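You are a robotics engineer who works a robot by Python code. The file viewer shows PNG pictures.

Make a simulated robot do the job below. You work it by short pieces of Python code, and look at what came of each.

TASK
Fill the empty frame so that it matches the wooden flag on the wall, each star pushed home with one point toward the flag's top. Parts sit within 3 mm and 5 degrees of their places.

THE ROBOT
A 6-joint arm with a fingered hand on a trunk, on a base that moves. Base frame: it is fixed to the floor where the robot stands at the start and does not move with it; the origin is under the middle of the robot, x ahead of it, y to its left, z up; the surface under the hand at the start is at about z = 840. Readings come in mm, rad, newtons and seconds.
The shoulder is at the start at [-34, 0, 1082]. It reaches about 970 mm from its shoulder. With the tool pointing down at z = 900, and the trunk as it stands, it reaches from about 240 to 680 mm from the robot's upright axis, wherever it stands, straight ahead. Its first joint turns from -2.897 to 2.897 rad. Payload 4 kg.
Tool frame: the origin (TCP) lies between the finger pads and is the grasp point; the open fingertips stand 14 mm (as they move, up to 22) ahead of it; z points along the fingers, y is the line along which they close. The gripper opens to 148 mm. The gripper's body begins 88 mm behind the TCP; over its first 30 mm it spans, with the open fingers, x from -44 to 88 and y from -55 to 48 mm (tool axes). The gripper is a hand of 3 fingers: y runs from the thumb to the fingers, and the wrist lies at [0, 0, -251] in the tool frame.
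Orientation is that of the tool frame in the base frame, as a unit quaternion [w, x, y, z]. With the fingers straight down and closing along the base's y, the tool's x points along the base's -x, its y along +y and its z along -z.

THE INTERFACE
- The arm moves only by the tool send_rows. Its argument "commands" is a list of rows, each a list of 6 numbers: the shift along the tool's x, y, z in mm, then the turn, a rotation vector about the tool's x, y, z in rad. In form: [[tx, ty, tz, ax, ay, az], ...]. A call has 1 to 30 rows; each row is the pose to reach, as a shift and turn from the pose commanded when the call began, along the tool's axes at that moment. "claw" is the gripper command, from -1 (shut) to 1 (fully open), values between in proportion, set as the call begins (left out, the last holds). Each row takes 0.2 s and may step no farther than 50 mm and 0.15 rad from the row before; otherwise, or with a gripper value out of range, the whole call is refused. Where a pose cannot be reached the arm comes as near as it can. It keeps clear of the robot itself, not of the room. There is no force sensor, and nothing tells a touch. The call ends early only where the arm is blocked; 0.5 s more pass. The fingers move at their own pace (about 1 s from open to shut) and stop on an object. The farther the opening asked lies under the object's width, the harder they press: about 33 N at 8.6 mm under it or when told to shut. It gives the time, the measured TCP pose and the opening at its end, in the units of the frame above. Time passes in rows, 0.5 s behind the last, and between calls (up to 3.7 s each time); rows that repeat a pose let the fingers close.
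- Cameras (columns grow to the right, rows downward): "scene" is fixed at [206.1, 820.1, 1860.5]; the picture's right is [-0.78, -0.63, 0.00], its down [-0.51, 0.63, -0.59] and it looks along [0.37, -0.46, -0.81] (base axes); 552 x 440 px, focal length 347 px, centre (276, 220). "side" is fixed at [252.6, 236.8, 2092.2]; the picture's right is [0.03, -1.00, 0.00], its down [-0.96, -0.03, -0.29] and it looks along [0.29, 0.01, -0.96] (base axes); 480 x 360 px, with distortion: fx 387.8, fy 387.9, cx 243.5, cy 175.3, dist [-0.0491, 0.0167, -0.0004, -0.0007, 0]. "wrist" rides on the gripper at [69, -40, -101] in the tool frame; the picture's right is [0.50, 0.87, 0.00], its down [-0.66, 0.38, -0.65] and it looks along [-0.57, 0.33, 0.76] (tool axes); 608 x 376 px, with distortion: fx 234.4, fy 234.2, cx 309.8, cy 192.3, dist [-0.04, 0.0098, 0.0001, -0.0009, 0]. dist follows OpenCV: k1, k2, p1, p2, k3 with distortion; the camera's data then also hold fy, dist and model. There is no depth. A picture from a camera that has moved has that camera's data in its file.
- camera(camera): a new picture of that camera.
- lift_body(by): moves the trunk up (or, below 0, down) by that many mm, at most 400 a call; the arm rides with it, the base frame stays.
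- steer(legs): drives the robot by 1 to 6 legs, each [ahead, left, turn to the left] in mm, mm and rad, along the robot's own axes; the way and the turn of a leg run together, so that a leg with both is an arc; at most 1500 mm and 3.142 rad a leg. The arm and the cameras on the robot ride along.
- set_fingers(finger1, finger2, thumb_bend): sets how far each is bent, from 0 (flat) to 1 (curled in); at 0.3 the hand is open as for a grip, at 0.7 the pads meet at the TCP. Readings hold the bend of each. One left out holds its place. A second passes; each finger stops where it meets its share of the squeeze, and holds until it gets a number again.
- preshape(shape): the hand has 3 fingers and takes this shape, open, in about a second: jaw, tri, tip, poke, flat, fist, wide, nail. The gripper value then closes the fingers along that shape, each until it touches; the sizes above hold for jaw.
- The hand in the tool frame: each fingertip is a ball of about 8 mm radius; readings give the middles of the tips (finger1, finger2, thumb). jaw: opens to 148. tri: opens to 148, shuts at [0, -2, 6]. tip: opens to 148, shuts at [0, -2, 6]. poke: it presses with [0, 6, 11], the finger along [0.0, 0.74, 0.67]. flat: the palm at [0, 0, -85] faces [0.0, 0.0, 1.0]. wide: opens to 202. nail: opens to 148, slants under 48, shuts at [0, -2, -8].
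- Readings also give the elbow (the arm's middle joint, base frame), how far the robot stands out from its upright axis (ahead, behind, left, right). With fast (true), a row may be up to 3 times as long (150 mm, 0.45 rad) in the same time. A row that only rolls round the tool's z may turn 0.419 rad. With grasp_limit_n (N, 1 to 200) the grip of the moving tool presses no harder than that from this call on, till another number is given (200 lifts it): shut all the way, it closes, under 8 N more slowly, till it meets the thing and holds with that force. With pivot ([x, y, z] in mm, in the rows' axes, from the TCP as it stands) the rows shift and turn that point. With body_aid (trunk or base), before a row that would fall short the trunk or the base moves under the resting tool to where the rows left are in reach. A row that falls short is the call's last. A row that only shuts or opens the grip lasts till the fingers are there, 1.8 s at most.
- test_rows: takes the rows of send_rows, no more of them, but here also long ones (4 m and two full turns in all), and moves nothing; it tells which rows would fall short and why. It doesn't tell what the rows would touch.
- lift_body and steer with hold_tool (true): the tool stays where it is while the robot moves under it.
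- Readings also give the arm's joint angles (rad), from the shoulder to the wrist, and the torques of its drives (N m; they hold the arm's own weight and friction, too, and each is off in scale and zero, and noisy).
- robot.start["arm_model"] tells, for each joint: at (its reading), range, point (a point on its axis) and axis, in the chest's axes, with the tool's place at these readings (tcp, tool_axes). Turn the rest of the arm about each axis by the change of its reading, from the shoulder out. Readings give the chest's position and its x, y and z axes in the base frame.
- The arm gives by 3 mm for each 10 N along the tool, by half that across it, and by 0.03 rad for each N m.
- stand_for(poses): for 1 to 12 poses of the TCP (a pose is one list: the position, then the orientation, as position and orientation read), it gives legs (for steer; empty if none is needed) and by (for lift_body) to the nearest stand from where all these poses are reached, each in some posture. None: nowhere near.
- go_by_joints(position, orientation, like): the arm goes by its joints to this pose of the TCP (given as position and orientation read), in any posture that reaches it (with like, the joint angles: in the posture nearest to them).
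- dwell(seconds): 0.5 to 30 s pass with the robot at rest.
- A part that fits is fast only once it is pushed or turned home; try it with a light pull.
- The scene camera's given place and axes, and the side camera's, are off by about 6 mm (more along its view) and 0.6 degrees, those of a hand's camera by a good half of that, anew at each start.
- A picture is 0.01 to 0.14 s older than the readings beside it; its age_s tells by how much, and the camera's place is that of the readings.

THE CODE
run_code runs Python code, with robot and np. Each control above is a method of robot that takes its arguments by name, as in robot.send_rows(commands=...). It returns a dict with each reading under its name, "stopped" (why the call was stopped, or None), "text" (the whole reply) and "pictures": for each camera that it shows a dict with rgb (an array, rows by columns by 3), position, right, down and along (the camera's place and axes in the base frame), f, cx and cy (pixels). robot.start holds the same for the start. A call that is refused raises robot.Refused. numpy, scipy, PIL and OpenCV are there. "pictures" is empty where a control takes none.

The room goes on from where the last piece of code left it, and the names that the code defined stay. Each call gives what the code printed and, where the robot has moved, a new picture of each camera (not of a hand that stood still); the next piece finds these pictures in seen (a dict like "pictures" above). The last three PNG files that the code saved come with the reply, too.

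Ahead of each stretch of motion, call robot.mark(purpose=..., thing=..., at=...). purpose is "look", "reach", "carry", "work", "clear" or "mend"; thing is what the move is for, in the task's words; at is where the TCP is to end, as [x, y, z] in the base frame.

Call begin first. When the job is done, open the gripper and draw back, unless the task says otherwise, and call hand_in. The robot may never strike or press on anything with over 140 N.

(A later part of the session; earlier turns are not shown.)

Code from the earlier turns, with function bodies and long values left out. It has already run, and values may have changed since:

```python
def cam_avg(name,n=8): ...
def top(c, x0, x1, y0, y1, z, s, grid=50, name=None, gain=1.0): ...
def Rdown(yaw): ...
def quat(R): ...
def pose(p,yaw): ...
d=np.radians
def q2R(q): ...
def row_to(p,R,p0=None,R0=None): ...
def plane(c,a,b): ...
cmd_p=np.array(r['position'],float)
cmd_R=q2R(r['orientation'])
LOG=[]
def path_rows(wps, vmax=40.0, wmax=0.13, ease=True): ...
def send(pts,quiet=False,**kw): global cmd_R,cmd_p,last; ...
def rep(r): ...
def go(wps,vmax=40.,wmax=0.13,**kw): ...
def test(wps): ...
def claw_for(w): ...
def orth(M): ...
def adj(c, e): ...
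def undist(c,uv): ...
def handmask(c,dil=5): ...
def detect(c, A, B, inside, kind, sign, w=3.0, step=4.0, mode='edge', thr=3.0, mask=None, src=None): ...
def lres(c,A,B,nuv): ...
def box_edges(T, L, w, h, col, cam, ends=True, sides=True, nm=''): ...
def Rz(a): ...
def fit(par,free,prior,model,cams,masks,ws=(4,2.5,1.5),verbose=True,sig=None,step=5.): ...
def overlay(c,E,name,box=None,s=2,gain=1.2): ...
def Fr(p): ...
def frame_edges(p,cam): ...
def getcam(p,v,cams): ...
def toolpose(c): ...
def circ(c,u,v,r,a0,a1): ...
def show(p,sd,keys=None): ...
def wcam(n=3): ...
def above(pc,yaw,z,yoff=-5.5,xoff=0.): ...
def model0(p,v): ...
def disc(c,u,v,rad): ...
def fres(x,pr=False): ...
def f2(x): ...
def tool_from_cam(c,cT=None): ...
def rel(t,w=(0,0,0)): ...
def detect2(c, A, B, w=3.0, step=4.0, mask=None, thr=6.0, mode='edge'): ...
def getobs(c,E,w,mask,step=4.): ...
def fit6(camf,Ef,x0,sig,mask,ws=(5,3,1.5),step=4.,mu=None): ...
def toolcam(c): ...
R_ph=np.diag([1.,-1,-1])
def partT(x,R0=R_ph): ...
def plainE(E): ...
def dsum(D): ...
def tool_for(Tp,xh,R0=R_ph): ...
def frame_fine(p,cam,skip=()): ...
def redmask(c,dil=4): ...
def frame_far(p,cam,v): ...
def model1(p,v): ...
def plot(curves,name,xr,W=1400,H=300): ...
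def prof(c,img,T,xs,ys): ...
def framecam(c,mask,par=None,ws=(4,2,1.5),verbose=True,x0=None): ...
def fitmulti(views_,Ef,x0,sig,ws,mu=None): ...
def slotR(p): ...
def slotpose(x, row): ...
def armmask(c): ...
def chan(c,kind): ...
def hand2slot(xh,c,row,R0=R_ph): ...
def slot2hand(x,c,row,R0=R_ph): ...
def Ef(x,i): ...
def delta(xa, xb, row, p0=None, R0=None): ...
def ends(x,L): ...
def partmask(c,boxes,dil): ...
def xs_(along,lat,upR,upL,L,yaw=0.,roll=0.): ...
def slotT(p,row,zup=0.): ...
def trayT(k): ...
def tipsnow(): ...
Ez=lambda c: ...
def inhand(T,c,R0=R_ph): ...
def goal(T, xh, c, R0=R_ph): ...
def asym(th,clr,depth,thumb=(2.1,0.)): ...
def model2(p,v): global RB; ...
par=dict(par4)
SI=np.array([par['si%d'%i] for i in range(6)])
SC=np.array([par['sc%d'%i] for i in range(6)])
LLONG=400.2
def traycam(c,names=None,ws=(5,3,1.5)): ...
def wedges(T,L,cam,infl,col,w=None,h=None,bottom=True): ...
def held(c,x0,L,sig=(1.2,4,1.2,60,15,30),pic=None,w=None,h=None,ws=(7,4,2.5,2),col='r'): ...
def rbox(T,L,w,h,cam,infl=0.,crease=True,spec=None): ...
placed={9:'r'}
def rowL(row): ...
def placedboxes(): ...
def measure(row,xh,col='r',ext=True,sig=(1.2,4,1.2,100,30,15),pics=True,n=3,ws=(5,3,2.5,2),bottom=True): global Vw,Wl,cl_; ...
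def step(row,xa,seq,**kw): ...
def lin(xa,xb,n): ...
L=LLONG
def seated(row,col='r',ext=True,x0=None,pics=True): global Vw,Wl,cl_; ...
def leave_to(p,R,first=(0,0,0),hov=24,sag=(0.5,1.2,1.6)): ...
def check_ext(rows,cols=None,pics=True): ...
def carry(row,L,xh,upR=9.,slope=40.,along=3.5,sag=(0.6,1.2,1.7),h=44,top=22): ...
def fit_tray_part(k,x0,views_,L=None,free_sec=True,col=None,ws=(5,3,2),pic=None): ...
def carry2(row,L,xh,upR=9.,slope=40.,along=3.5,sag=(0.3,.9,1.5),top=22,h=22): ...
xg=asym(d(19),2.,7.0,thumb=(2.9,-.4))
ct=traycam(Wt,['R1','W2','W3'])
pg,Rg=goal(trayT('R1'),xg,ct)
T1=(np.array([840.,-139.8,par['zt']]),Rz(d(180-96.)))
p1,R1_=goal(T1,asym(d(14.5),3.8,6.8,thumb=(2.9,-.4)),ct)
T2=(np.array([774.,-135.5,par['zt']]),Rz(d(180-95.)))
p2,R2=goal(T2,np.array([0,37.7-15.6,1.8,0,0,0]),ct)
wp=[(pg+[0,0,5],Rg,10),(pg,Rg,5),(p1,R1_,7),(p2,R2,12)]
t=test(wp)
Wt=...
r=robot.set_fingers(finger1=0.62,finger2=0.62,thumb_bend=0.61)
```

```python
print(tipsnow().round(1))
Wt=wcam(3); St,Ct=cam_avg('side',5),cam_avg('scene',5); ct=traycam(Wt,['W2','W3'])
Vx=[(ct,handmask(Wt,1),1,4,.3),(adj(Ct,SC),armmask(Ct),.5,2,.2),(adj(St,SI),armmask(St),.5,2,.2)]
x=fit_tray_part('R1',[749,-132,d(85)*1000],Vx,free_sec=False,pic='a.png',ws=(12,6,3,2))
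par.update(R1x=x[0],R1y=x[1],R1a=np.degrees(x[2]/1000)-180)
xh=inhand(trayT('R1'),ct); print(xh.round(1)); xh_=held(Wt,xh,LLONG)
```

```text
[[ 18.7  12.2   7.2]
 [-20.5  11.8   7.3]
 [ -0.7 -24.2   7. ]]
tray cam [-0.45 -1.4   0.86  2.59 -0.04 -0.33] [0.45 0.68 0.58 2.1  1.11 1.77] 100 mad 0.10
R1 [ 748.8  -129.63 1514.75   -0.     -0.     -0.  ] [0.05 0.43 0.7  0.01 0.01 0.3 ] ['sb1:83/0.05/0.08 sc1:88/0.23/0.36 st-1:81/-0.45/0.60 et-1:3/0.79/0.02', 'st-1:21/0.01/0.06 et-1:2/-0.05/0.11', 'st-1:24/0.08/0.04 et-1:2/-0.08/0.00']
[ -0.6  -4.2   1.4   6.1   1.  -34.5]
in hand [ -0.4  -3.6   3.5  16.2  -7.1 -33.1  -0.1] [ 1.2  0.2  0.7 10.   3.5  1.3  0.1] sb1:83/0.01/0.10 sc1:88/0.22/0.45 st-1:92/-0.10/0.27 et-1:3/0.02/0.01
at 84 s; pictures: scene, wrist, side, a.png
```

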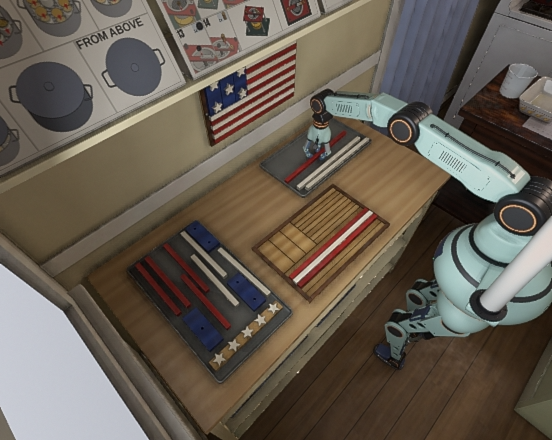

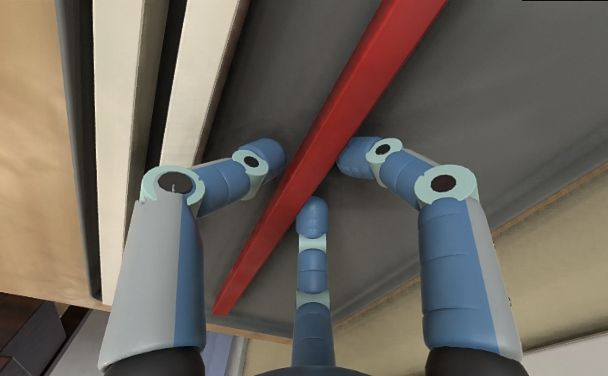

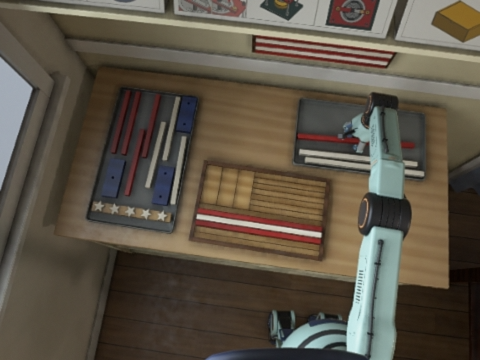

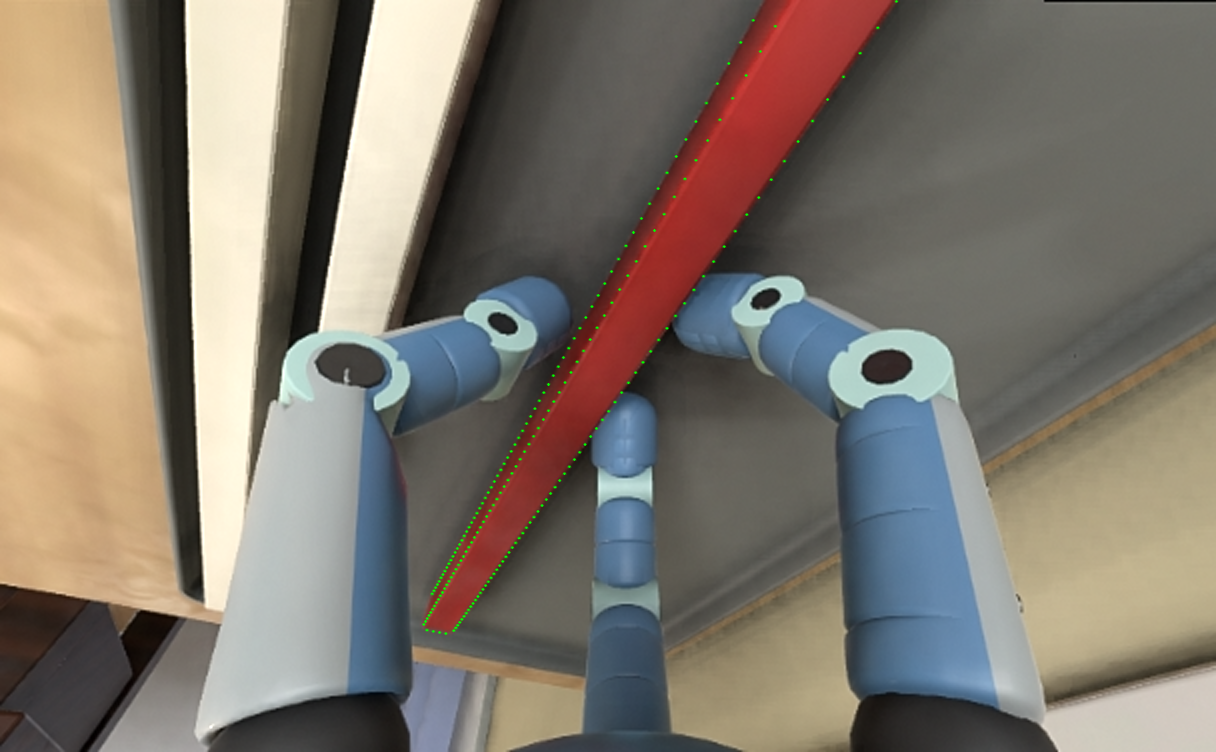

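```python
def held2(c,x0,L,sig=(1.2,4,1.2,100,25,30),pic=None,w=None,h=None,ws=(9,5,2.5,2),col='r'):
    c=toolcam(c); V_=[(c,handmask(c,1),1,4,.3)]
    Ef=lambda x,i:wedges(partT(x),L,c['position'],x[6],col,w,h)
    x,sd,DD=fitmulti(V_,Ef,np.r_[x0,0],list(sig)+[.1],ws); print('in hand',x.round(1),dsum(DD[0]))
    a=np.concatenate([v for k,v in DD[0].items() if k[0]=='s']); ok=np.median(abs(a))<.4 and len(a)>100
    if pic: overlay(c,{k:e[:2] for k,e in Ef(x,0).items()},pic)
    return x[:6],ok
def grip_lift(xh,L,col,to,u=(-.7,.7)):
    r=send([(cmd_p,cmd_R)],claw=claw_for(19))
    robot.mark(purpose='carry',thing=to[0],at=[float(v) for v in to[1]])
    r=go([(cmd_p+[0,0,14],cmd_R,7),(cmd_p+[5*u[0],5*u[1],28],cmd_R,16)])
    x0=np.array(xh,float); x0[1]=-6.2; x0[2]-=1.2; x0[3]-=60
    return held2(wcam(3),x0,L,col=col,pic='b.png',ws=(12,7,4,2.5,2))
xh,ok=grip_lift(xh,LLONG,'r',('long red stripe',slotT(par,13)[0]))
if ok:
    wp=carry2(13,LLONG,xh,upR=11,slope=36,top=26,h=24); t=test(wp)
    if 'every' in t['text']:
        r=go(wp); xc=measure(13,xh)
```

```text
t 85.5 pos [752.2, -129.8, 861.6] err [-0.9 -0.3 -1.6] rot err(mrad, base) [-2.2  0.1  1.3] w 22.5 jaw [0.71, 0.71, 0.63] [[6.8, 7.8, 1.5], [-5.4, 8.4, 2.7], [-0.1, -19.6, 4.8]] q [0.106, 1.283, 0.0, 0.611, 0.005, 1.169, -0.063] trunk [-315.0, 2.0]
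t 86.6 pos [750.4, -127.2, 890.0] err [ 0.8 -1.2 -1.2] rot err(mrad, base) [-2.2  0.1  1.3] w 22.4 jaw [0.71, 0.71, 0.63] [[6.8, 7.8, 1.5], [-5.4, 8.4, 2.7], [-0.1, -19.6, 4.8]] q [0.103, 1.218, 0.0, 0.665, 0.005, 1.178, -0.059] trunk [-315.0, 2.0]
in hand [ -0.2  -5.8   1.9 -89.  -11.1  -2.2  -0. ] sb1:77/-0.02/0.16 sc1:73/-0.01/0.38 st-1:88/0.01/0.39 et-1:2/0.04/0.04
every row is in reach
t 90.2 pos [396.1, 206.8, 885.8] err [-0.1 -0.3 -1.7] rot err(mrad, base) [ 2.9  2.9 -0.4] w 22.5 jaw [0.71, 0.71, 0.63] [[5.3, 7.6, 0.2], [-5.4, 8.4, 2.7], [-0.1, -19.6, 4.8]] q [-0.571, 0.597, 0.0, 2.094, 0.131, 0.438, 0.534] trunk [-315.0, 2.0]
frame cam [ 1.06  1.1   1.02 -0.29 -0.11 -1.38] [0.13 0.17 0.14 0.49 0.54 0.49] 223 mad 0.11
wrist: right end: lat -0.92 up 10.28 | left end: lat -4.21 up 23.93 | along 3.65 roll 20 | sd [1.2 0.2 0.7 9.8 3.6 1.1] | hand [ -0.2  -5.2   3.1 -73.  -13.7   4.8]
     sb1:75/-0.00/0.11 sc1:87/0.18/0.20 st-1:89/-0.06/0.19 et-1:2/0.00/0.16
all:   right end: lat -0.88 up 10.95 | left end: lat -4.29 up 23.63 | along 5.30 roll 20 [-0.1 -0.3 -0.6]
at 90 s; pictures: scene, wrist, side, b.png, a.png
```

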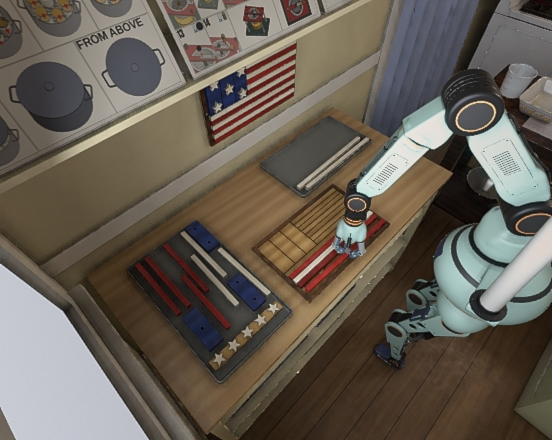

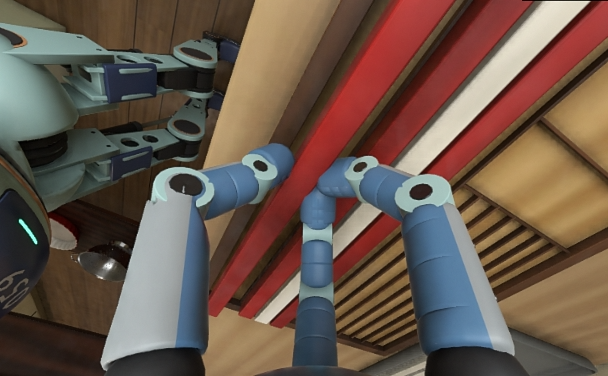

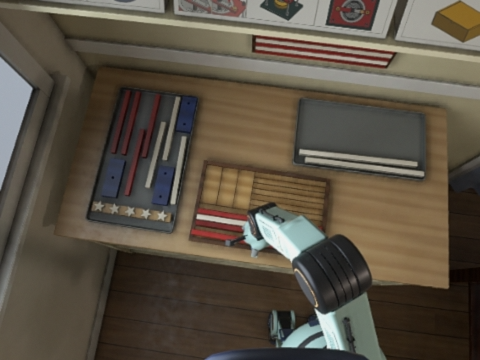

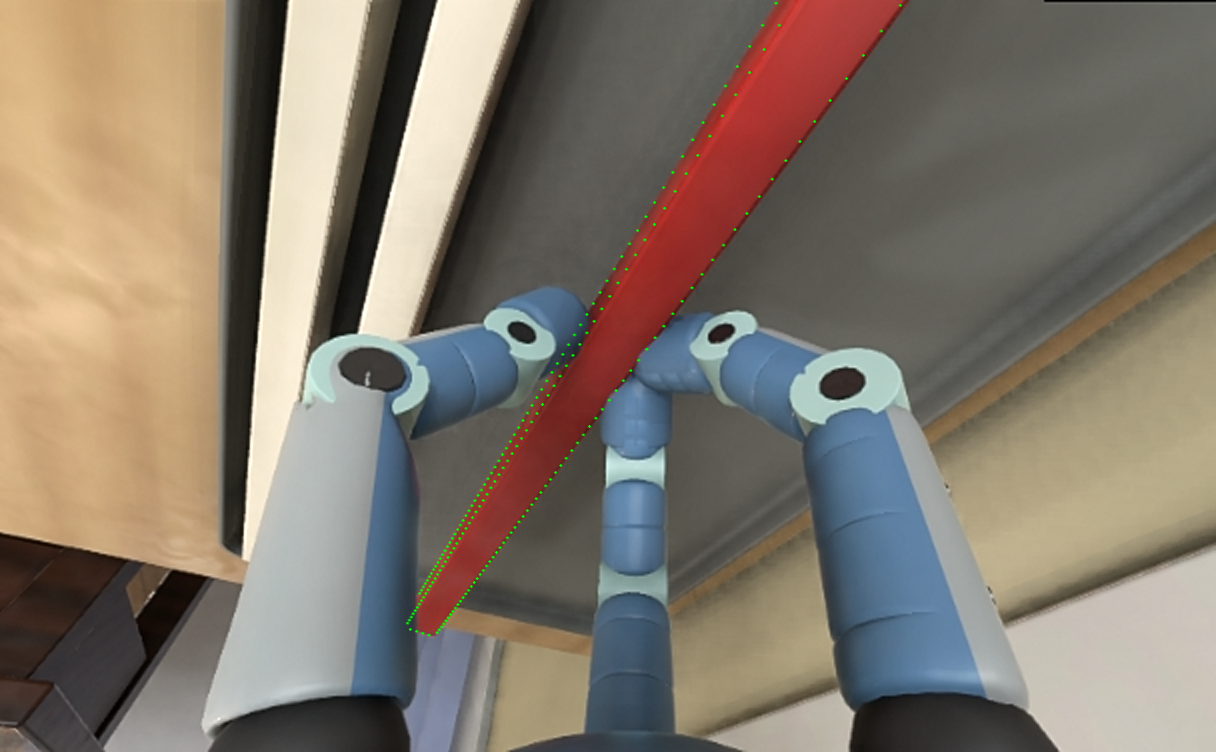

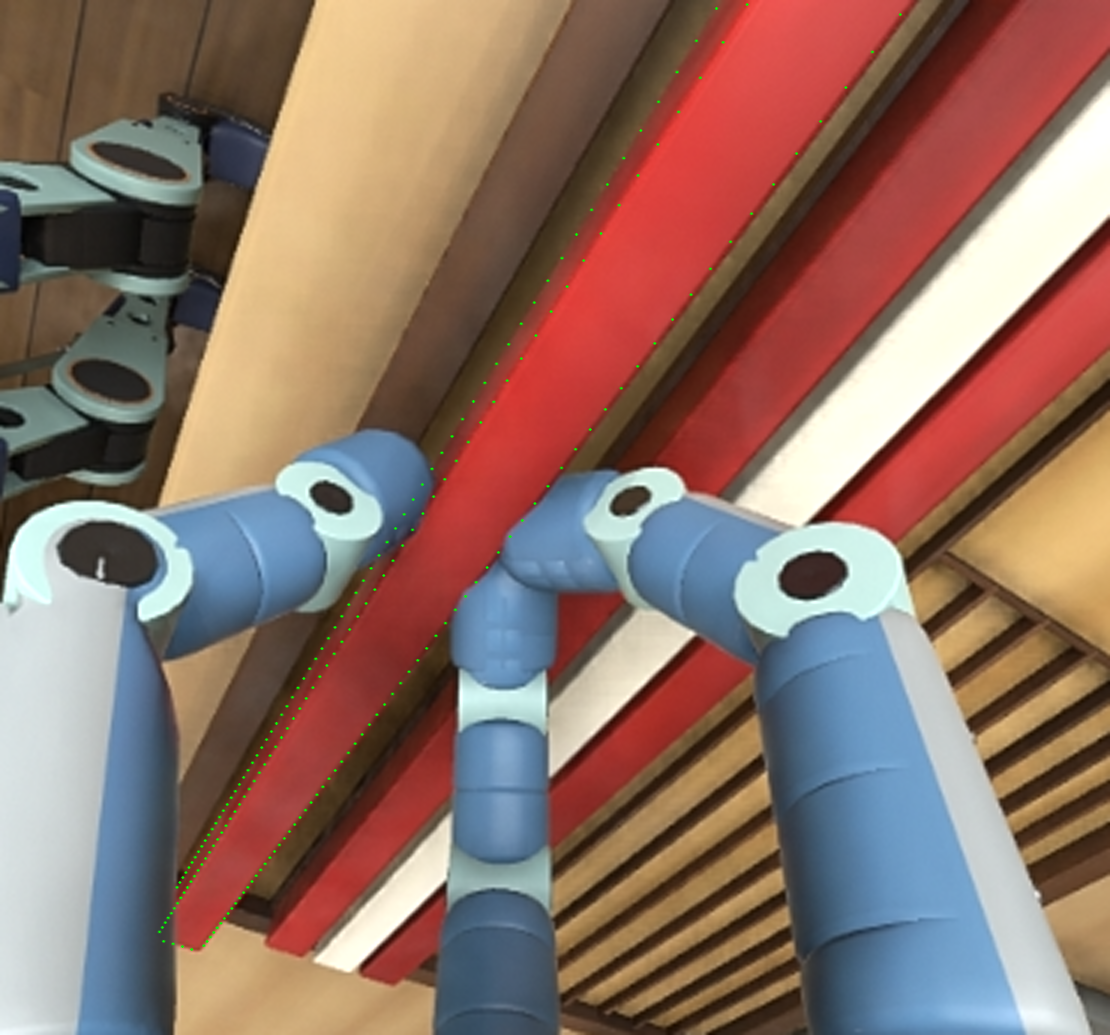

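```python
xa=xc.copy(); xa[0]=4.3; xh=slot2hand(xa,cl_,13)
r=step(13,xa,[xs_(3.5,0,9.5,23,L),xs_(3,0.1,8,22,L)])
xc=measure(13,xh)
```

```text
t 90.8 pos [393.9, 204.9, 883.1] err [ 0.6 -1.3 -2.4] rot err(mrad, base) [-3.3  7.7 -1.2] w 22.5 jaw [0.71, 0.71, 0.63] [[5.3, 7.6, 0.2], [-5.4, 8.4, 2.7], [-0.1, -19.6, 4.8]] q [-0.581, 0.592, 0.0, 2.115, 0.099, 0.408, 0.562] trunk [-315.0, 2.0]
frame cam [ 0.68  0.5  -0.08 -1.31  1.61 -2.05] [0.28 0.33 0.24 0.91 0.56 0.88] 215 mad 0.11
wrist: right end: lat -0.11 up 9.66 | left end: lat 0.36 up 20.38 | along 1.73 roll 4 | sd [1.2 0.2 0.7 9.8 3.6 1.1] | hand [  0.2  -5.1   3.4 -70.3 -16.1   5.2]
     sb1:76/-0.01/0.08 sc1:86/0.11/0.21 st-1:88/-0.04/0.20 et-1:2/-0.02/0.07
all:   right end: lat -0.20 up 10.27 | left end: lat 0.62 up 20.93 | along 3.24 roll 3 [-0.1 -0.3 -0.4]
at 91 s; pictures: scene, wrist, side, a.png
```

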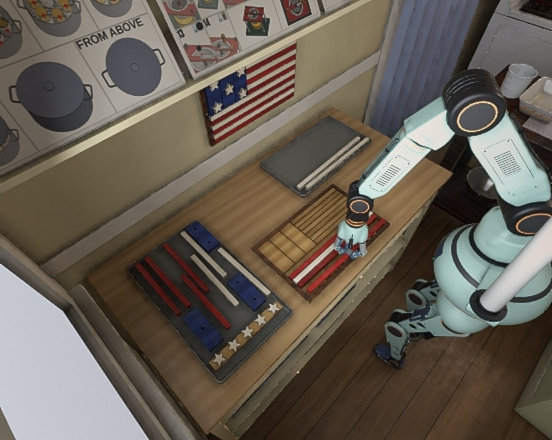

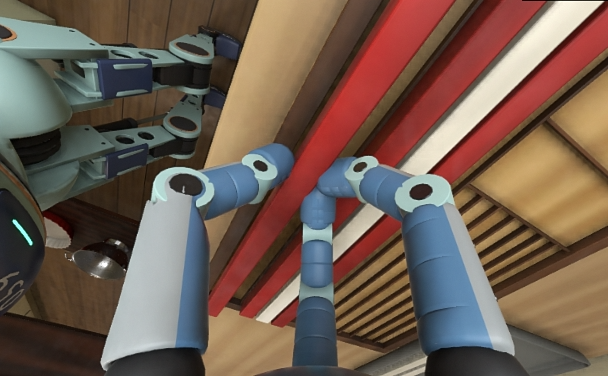

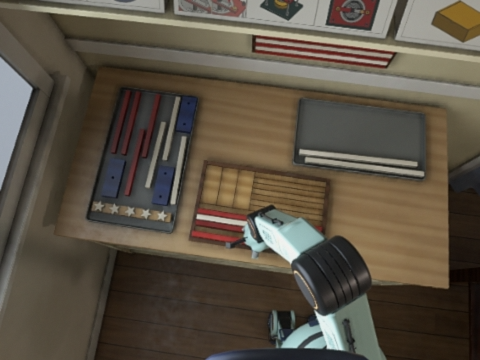

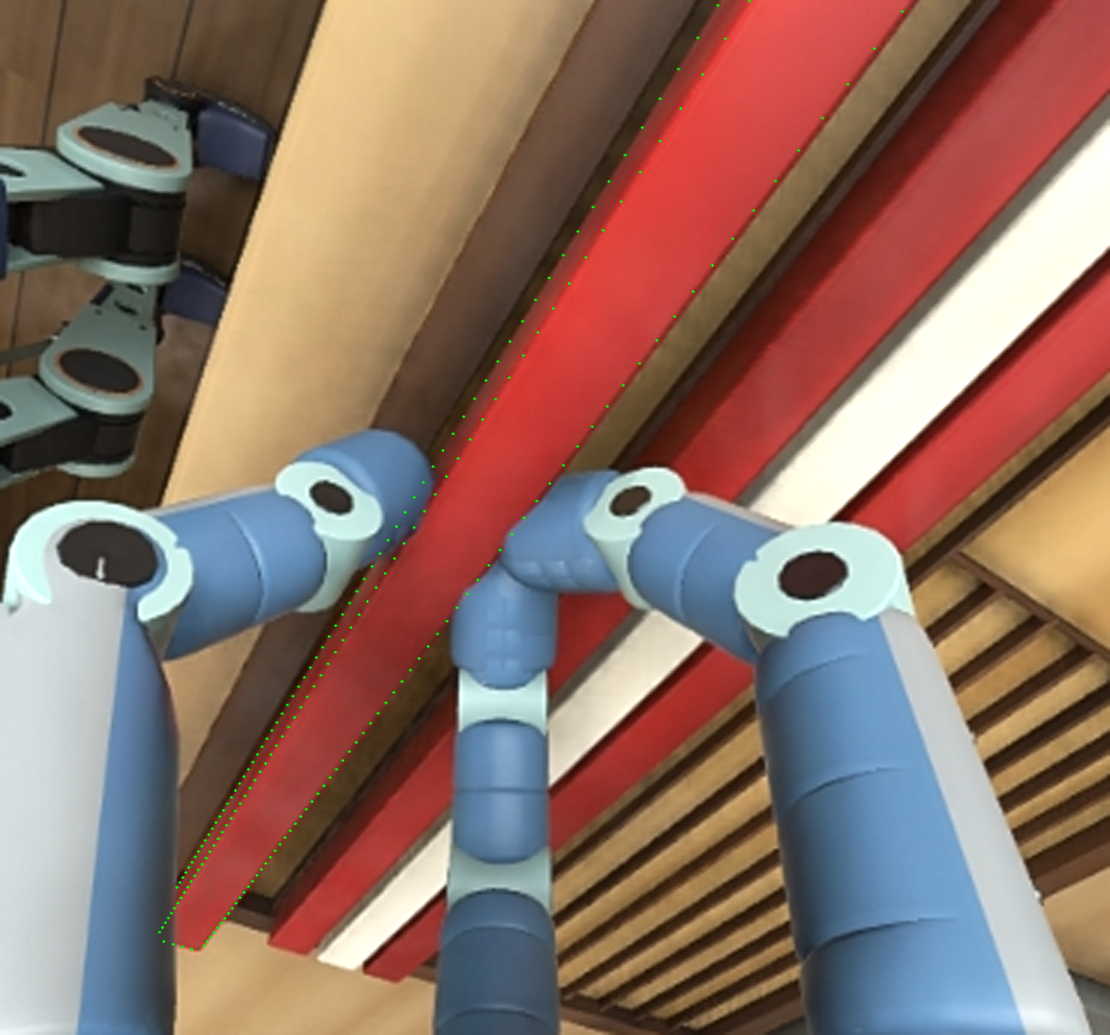

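```python
import inspect
L=LLONG
xa=xc.copy(); xa[0]=2.5; xh=slot2hand(xc,cl_,13)
robot.mark(purpose='carry',thing='long red stripe',at=[float(v) for v in delta(xa,xs_(-.4,0,1,2,L),13)[0]])
r=step(13,xa,[xs_(3,0.1,7,18.5,L),xs_(2.8,0.1,4,16.5,L),xs_(2.5,0.1,1.5,15,L)])
xc=measure(13,xh)
```

```text
t 91.8 pos [392.6, 205.0, 876.5] err [-0.8 -1.2 -2.2] rot err(mrad, base) [-4.6  3.3 -0.4] w 22.5 jaw [0.71, 0.71, 0.63] [[5.3, 7.6, 0.2], [-5.4, 8.4, 2.7], [-0.1, -19.6, 4.8]] q [-0.579, 0.607, 0.0, 2.119, 0.11, 0.38, 0.552] trunk [-315.0, 2.0]
frame cam [-0.01  0.43  0.62 -0.07  0.44 -1.17] [0.29 0.32 0.23 0.9  0.55 0.89] 211 mad 0.13
wrist: right end: lat -0.10 up 0.80 | left end: lat 0.64 up 14.97 | along 1.63 roll -9 | sd [1.2 0.2 0.7 9.8 3.7 1.2] | hand [ -0.1  -5.2   3.2 -76.3 -13.9   4.1]
     sb1:75/-0.01/0.14 sc1:86/0.05/0.26 st-1:90/-0.06/0.26 et-1:2/-0.05/0.21
all:   right end: lat -0.05 up 1.33 | left end: lat 0.72 up 15.20 | along 2.76 roll -10 [-0.   0.2 -0.3]
at 92 s; pictures: scene, wrist, side, a.png
```

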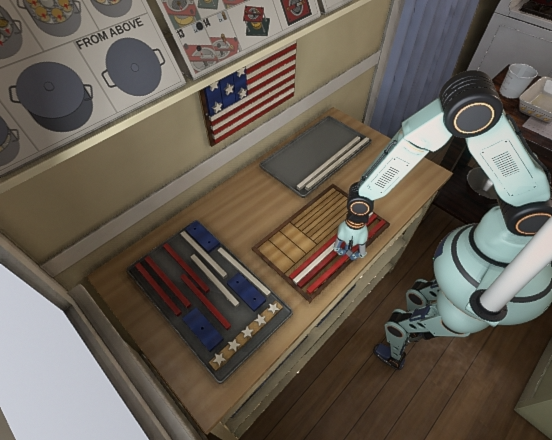

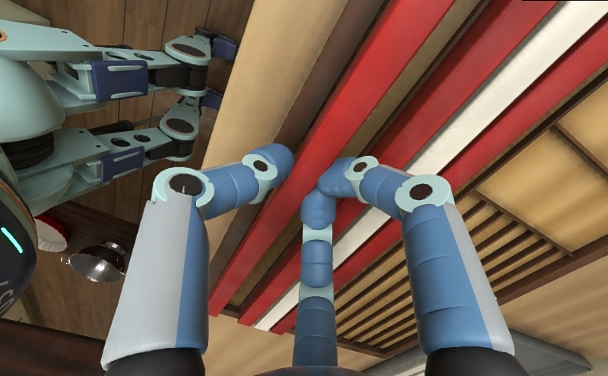

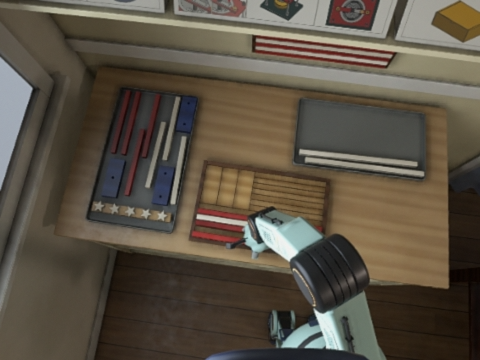

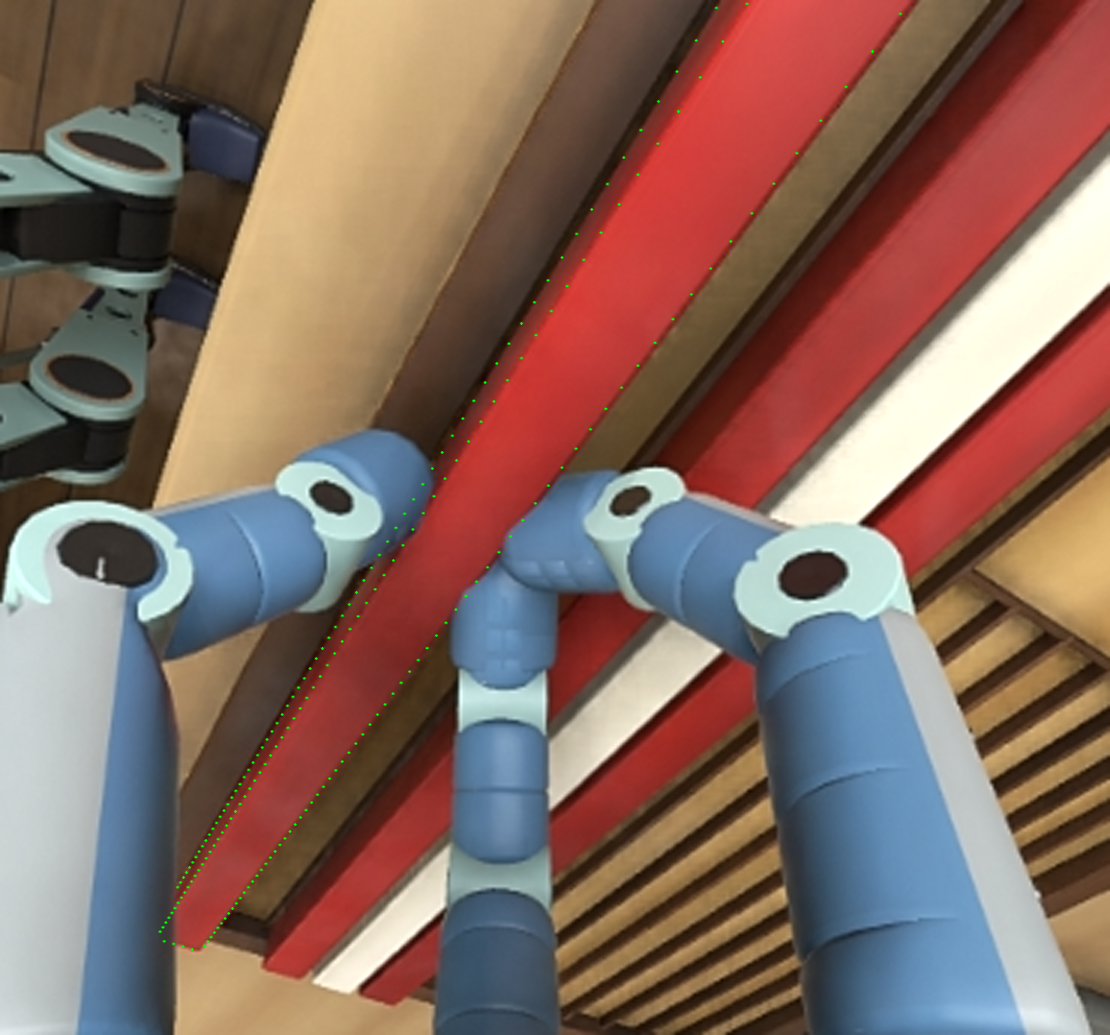

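```python
xa=xc.copy(); xa[0]=2.3; xa[2]+=.25; xh=slot2hand(xc,cl_,13)
def xy_(along,latR,latL,upR,upL,L,roll=0.): return xs_(along,(latR+latL)/2,upR,upL,L,yaw=(latL-latR)/L*1e3,roll=roll)
r=step(13,xa,[xy_(.8,0,.4,1,13,L,-5),xy_(-.3,0,.3,1,10,L,-3),xy_(-.4,0,.2,1,7,L),xy_(-.4,0,.2,1,4,L),xy_(-.4,0,.2,1,2.5,L)])
xc=measure(13,xh)
```

```text
t 93.0 pos [392.7, 202.9, 871.2] err [-0.5 -0.7 -1.1] rot err(mrad, base) [4.  6.3 0.4] w 22.3 jaw [0.71, 0.71, 0.63] [[6.6, 8.0, 0.9], [-5.4, 8.4, 2.7], [-0.1, -19.6, 4.8]] q [-0.583, 0.627, 0.0, 2.103, 0.073, 0.401, 0.588] trunk [-315.0, 2.0]
frame cam [ 1.72  1.   -0.1  -0.29 -1.19  1.03] [0.12 0.19 0.14 0.58 0.51 0.49] 198 mad 0.18
wrist: right end: lat 0.18 up 0.41 | left end: lat -0.23 up 4.30 | along -0.43 roll -5 | sd [ 1.2  0.2  0.7 10.1  3.7  1.3] | hand [ -0.2  -5.2   3.5 -83.4 -15.8   5.6]
     sb1:76/-0.02/0.28 sc1:86/0.13/0.29 st-1:90/-0.04/0.16 et-1:2/-0.00/0.06
all:   right end: lat -0.05 up 0.97 | left end: lat 0.37 up 5.80 | along 0.72 roll -9 [-0.1 -0.2 -0.2]
at 93 s; pictures: scene, wrist, side, a.png
```

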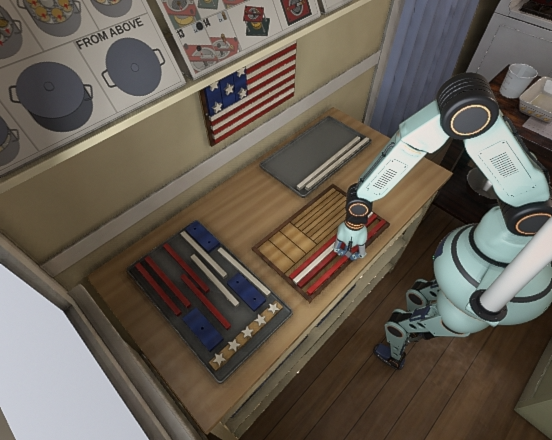

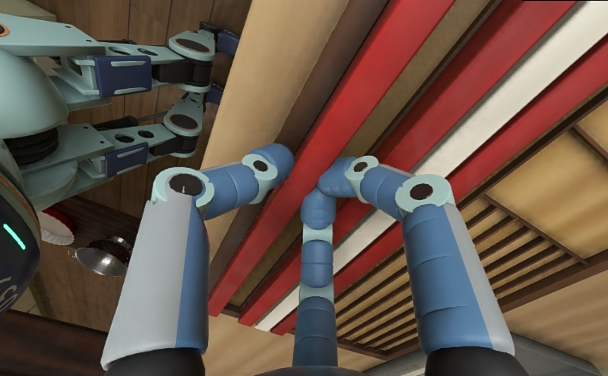

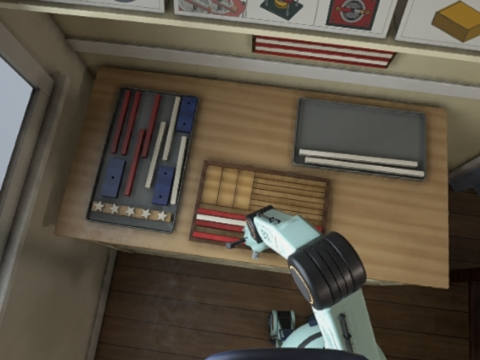

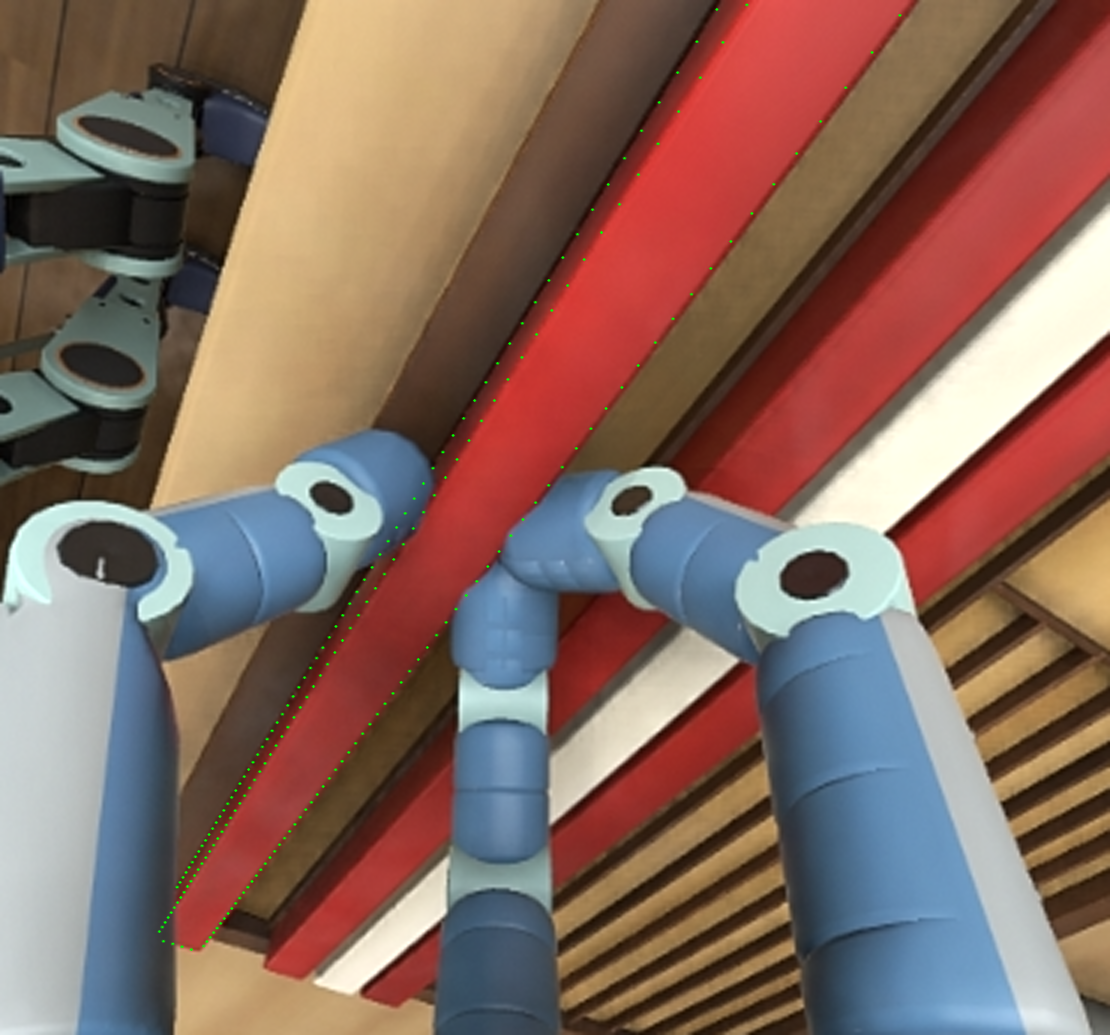

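```python
robot.mark(purpose='clear',thing='long red stripe',at=[float(v) for v in cmd_p+[0,0,2]])
r=send([(cmd_p+[0,0,1],cmd_R),(cmd_p+[0,0,2],cmd_R)],claw=claw_for(32))
xc=seated(13)
```

```text
t 93.8 pos [393.8, 202.3, 874.1] err [ 0.6 -1.3 -0.2] rot err(mrad, base) [4.  6.3 0.4] w 32.6 jaw [0.61, 0.6, 0.61] [[22.0, 12.3, 5.5], [-21.4, 12.5, 5.6], [0.2, -24.5, 5.2]] q [-0.581, 0.623, 0.0, 2.103, 0.073, 0.405, 0.588] trunk [-315.0, 2.0]
frame cam [ 0.85  0.64 -0.69 -1.25 -1.64  0.61] [0.45 0.34 0.23 0.95 0.8  1.18] 217 mad 0.15
wrist: right end: lat 0.40 up -0.48 | left end: lat -0.30 up 0.93 | along -0.09 roll 3 | sd [ 0.6  0.2  0.9 25.5  4.2  1.5]
     sc1:88/0.25/0.35 st-1:93/-0.04/0.43 et-1:3/-0.10/0.18
all:   right end: lat 0.06 up -0.21 | left end: lat 0.42 up 2.95 | along 0.10 roll -33 [-0.2 -1.2 -0.1]
at 94 s; pictures: scene, wrist, side, a.png
```

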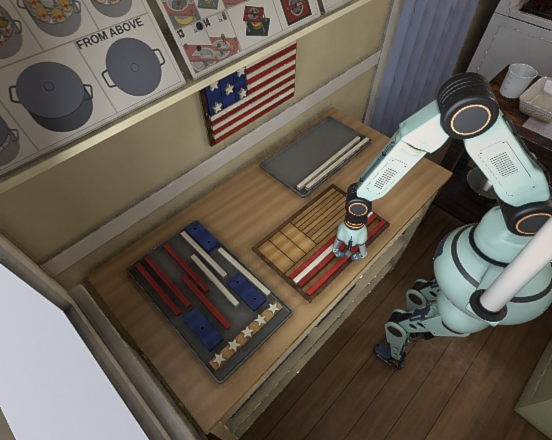

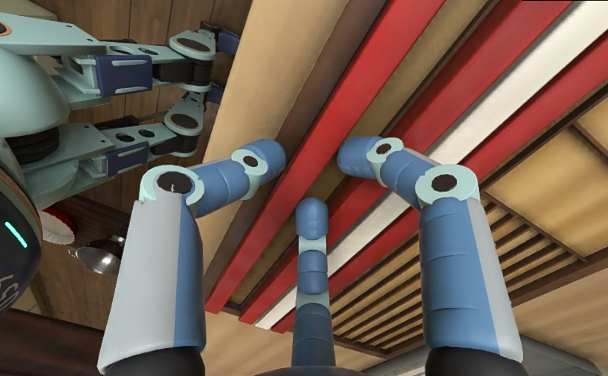

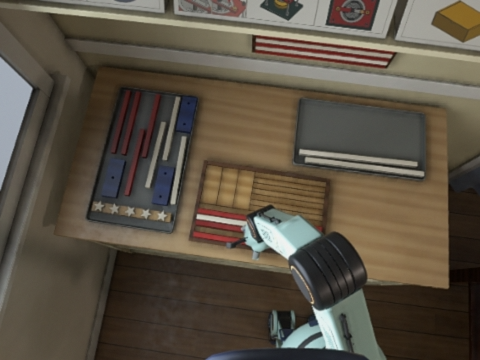

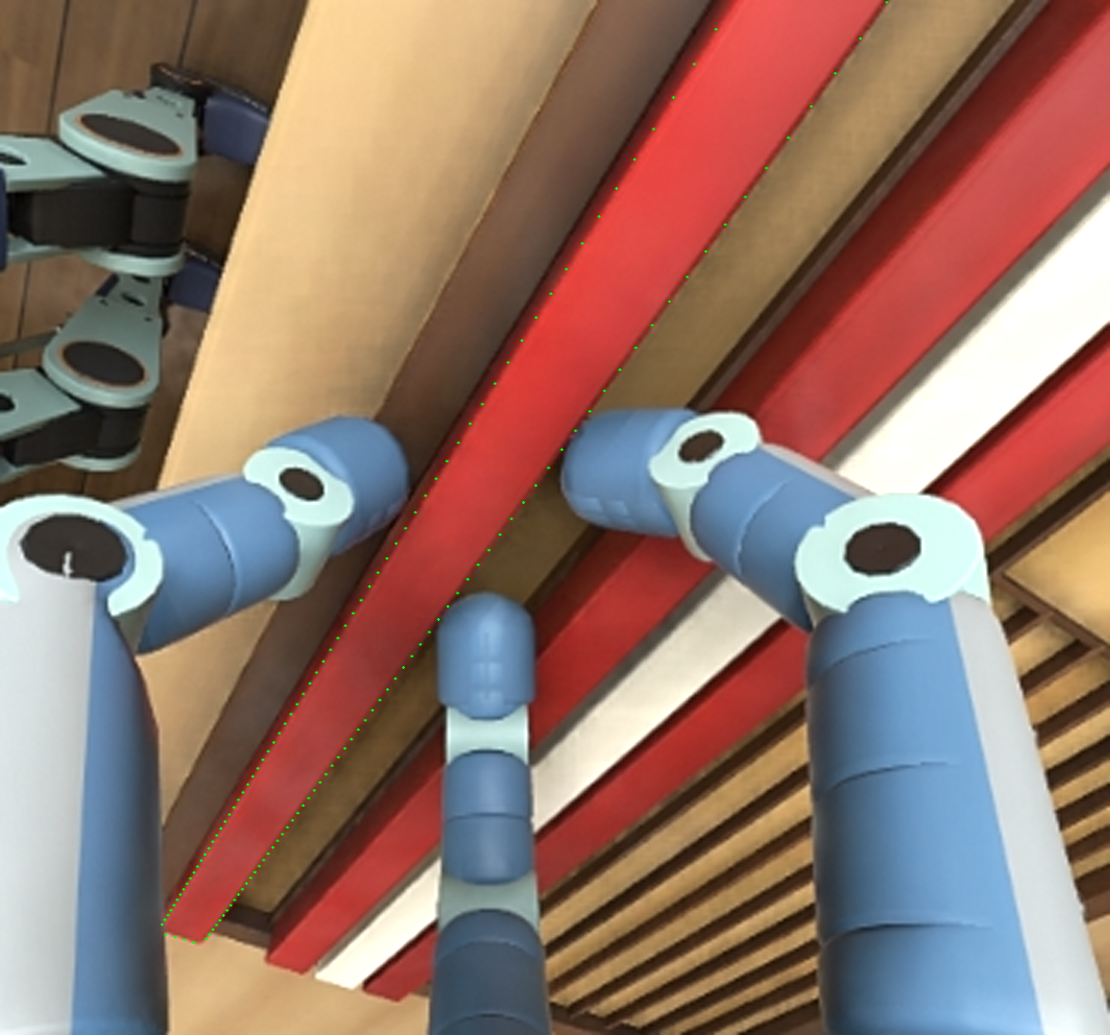

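```python
placed[13]='r'; intray=['W2','W3']
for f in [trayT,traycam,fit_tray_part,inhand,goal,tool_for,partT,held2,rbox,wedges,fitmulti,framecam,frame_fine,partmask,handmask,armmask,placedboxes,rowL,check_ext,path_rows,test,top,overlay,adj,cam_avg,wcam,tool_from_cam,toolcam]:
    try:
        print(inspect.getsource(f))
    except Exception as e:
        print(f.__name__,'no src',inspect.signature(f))
print(par); print(R_ph)
```

```text
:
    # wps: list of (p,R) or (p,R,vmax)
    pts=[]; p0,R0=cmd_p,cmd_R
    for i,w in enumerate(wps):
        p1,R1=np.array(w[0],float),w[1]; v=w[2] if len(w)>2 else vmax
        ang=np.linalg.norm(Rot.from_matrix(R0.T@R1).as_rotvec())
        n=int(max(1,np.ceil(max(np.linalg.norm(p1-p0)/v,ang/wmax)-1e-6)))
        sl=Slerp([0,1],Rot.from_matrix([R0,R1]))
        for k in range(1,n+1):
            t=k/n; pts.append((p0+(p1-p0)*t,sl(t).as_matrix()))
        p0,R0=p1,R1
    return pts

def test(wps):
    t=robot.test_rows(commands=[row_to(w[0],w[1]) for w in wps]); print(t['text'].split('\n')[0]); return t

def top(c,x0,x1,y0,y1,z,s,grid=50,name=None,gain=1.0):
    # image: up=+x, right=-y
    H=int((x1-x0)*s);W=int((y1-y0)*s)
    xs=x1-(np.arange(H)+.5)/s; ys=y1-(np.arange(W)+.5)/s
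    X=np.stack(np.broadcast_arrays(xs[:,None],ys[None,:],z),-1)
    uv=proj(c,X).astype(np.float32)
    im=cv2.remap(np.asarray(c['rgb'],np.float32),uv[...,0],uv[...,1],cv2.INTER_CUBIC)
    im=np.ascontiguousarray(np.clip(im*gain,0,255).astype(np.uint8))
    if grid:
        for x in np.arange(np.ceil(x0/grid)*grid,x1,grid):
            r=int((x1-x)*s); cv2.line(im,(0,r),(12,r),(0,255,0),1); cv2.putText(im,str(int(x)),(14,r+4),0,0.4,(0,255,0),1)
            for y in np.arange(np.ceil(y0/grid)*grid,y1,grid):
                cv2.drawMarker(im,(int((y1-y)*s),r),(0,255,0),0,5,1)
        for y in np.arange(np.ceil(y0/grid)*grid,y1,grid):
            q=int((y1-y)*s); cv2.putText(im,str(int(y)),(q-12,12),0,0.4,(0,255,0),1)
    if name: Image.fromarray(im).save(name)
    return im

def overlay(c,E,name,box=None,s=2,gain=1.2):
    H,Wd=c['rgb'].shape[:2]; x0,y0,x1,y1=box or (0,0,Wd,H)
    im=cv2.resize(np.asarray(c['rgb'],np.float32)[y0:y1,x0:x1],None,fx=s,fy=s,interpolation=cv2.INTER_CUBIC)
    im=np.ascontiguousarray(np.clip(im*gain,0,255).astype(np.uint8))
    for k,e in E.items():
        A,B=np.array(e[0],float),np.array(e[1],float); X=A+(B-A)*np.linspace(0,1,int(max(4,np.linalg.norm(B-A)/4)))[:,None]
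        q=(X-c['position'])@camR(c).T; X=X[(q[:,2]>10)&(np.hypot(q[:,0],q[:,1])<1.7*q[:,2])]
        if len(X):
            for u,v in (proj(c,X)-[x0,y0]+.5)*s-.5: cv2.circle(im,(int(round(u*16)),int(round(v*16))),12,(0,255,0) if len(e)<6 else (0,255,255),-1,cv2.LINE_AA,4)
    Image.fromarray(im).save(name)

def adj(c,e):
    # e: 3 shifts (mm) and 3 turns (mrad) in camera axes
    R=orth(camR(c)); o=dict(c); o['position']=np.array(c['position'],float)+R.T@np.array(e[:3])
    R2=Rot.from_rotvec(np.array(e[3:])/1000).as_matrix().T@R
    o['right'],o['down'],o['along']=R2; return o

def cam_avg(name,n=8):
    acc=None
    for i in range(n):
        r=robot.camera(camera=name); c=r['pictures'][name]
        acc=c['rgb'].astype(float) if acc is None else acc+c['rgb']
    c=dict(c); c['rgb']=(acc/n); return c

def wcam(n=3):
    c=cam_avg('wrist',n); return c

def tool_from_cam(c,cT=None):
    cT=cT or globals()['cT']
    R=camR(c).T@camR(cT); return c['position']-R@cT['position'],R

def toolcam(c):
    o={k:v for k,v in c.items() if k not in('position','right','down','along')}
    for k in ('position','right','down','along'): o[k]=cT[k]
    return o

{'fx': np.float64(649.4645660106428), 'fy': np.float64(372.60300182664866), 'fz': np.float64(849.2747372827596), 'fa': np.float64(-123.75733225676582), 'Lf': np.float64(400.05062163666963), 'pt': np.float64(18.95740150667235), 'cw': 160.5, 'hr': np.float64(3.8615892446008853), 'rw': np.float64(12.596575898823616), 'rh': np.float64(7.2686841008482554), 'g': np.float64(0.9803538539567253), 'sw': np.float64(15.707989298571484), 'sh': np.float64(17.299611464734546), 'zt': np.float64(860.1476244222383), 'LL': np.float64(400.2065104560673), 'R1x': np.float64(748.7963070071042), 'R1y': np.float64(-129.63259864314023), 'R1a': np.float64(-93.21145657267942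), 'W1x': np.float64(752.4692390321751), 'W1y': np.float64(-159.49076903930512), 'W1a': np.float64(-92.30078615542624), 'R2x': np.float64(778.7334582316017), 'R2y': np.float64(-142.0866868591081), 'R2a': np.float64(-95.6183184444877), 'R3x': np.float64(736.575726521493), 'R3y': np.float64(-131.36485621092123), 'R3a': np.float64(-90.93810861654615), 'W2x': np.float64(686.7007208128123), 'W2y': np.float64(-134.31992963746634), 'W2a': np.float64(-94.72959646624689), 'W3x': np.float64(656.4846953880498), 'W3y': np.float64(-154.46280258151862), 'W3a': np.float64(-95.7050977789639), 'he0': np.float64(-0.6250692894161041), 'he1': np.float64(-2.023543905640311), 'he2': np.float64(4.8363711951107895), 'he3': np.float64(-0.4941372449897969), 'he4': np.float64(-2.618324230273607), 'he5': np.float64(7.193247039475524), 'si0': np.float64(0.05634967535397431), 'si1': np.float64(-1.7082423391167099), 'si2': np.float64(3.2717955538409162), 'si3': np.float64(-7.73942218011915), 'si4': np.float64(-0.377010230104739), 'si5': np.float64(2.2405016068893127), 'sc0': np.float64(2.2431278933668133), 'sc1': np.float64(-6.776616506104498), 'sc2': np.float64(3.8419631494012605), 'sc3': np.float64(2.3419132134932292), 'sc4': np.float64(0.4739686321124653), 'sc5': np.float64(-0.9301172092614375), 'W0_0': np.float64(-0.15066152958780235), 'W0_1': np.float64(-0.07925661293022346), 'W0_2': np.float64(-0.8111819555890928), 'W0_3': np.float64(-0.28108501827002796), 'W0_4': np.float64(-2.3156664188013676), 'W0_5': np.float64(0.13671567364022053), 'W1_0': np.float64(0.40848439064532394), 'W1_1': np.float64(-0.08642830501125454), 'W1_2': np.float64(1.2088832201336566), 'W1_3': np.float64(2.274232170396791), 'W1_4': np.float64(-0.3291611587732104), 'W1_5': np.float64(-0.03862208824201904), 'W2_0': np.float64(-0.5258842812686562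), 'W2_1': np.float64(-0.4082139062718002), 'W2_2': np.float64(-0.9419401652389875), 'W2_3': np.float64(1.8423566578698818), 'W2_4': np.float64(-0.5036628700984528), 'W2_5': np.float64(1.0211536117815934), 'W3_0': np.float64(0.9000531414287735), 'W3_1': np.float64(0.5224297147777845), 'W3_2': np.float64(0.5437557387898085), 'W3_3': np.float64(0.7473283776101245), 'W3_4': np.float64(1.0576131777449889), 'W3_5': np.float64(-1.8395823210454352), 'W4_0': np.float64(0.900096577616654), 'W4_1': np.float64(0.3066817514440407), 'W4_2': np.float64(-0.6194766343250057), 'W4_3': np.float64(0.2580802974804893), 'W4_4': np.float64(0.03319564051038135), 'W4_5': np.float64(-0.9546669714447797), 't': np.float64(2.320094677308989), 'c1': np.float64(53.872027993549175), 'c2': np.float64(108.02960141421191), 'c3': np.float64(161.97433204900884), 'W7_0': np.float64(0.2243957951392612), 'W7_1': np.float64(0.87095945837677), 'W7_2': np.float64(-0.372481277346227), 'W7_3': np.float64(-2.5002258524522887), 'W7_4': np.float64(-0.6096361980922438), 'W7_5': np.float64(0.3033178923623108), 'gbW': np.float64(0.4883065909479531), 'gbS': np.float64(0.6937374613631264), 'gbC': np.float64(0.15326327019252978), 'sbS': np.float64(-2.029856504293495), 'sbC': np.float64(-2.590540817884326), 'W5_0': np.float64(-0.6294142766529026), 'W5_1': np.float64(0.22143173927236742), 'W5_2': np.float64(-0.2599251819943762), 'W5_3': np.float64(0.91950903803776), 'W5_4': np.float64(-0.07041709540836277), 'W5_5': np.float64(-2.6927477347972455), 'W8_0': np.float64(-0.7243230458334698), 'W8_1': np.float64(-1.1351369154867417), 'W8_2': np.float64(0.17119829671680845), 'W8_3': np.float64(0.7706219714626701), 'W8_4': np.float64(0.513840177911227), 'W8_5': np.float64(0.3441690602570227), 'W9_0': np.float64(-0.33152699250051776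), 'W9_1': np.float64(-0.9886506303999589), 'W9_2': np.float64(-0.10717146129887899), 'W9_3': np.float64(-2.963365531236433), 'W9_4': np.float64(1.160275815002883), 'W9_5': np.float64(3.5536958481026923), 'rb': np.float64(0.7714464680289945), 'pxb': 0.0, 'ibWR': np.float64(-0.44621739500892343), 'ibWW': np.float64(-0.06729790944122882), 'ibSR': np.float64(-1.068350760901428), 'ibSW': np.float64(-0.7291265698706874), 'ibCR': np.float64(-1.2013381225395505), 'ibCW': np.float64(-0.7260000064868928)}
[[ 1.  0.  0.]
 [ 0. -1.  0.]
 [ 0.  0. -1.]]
at 94 s; pictures: none, as the robot has not moved
```

```python
S,C=cam_avg('side',8),cam_avg('scene',8)
S1,C1=adj(S,SI),adj(C,SC)
a=top(S1,600,860,-400,120,860,2.2,name='a.png',gain=1.3)
b=top(C1,600,860,-400,120,860,2.2,name='b.png',gain=1.3)
Vx=[(C1,armmask(C),.5,2,.2),(S1,armmask(S),.5,2,.2)]
for k in intray: fit_tray_part(k,[par[k+'x'],par[k+'y'],d(par[k+'a'])*1e3],Vx,free_sec=False)
print({k:(par[k+'x'],par[k+'y'],d(par[k+'a'])*1e3) for k in intray})
for l in LOG[-14:]: print(round(l['t'],1) if 't' in l else '',np.round(l['cmd_p'],1),np.round(l['position'],1))
print(LOG[-1].keys())
```

```text
W2 [  687.07  -134.8  -1653.23     0.       0.      -0.  ] [0.19 0.42 1.62 0.01 0.01 0.3 ] ['st1:39/-0.02/0.02 et1:2/0.07/0.06', 'st1:58/0.01/0.08 et1:2/-0.03/0.00']
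W3 [  656.69  -153.89 -1667.28     0.      -0.      -0.  ] [0.19 0.45 1.62 0.01 0.01 0.3 ] ['st1:39/0.03/0.05 et1:2/-0.29/0.30', 'st1:59/-0.02/0.07 et1:2/0.06/0.06']
{'W2': (np.float64(686.7007208128123), np.float64(-134.31992963746634), np.float64(-1653.3433574215937)), 'W3': (np.float64(656.4846953880498), np.float64(-154.46280258151862), np.float64(-1670.3690671860325))}
 [451.5 198.  881.5] [450.7 196.9 878.7]
 [451.1 195.  881.8] [452.2 193.9 880.4]
 [450.1 194.9 880.8] [451.2 195.5 880.5]
 [450.1 194.9 880.8] [448.8 193.7 880.9]
 [ 840.9 -137.4  884.5] [ 839.7 -138.9  884.3]
 [ 841.2 -134.8  868.6] [ 839.5 -136.6  867.5]
 [ 753.1 -129.5  863.2] [ 752.1 -129.7  862. ]
 [ 753.1 -129.5  863.2] [ 752.2 -129.8  861.6]
 [ 749.6 -126.   891.2] [ 750.4 -127.2  890. ]
 [396.2 207.1 887.5] [396.1 206.8 885.8]
 [393.3 206.2 885.5] [393.9 204.9 883.1]
 [393.4 206.2 878.7] [392.6 205.  876.5]
 [393.2 203.6 872.3] [392.7 202.9 871.2]
 [393.2 203.6 874.3] [393.8 202.3 874.1]
dict_keys(['stopped', 'time', 'position', 'orientation', 'gripper_width', 'shape', 'bend', 'fingertips', 'joint angles', 'joint torques', 'elbow', "joints allow a turn about the tool's z of", 'trunk travel left (down, up)', 'robot x, y, heading', 'stands out', 'chest position', 'chest axes', 'cmd_p', 'cmd_R'])
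at 94 s; pictures: a.png, b.png
```

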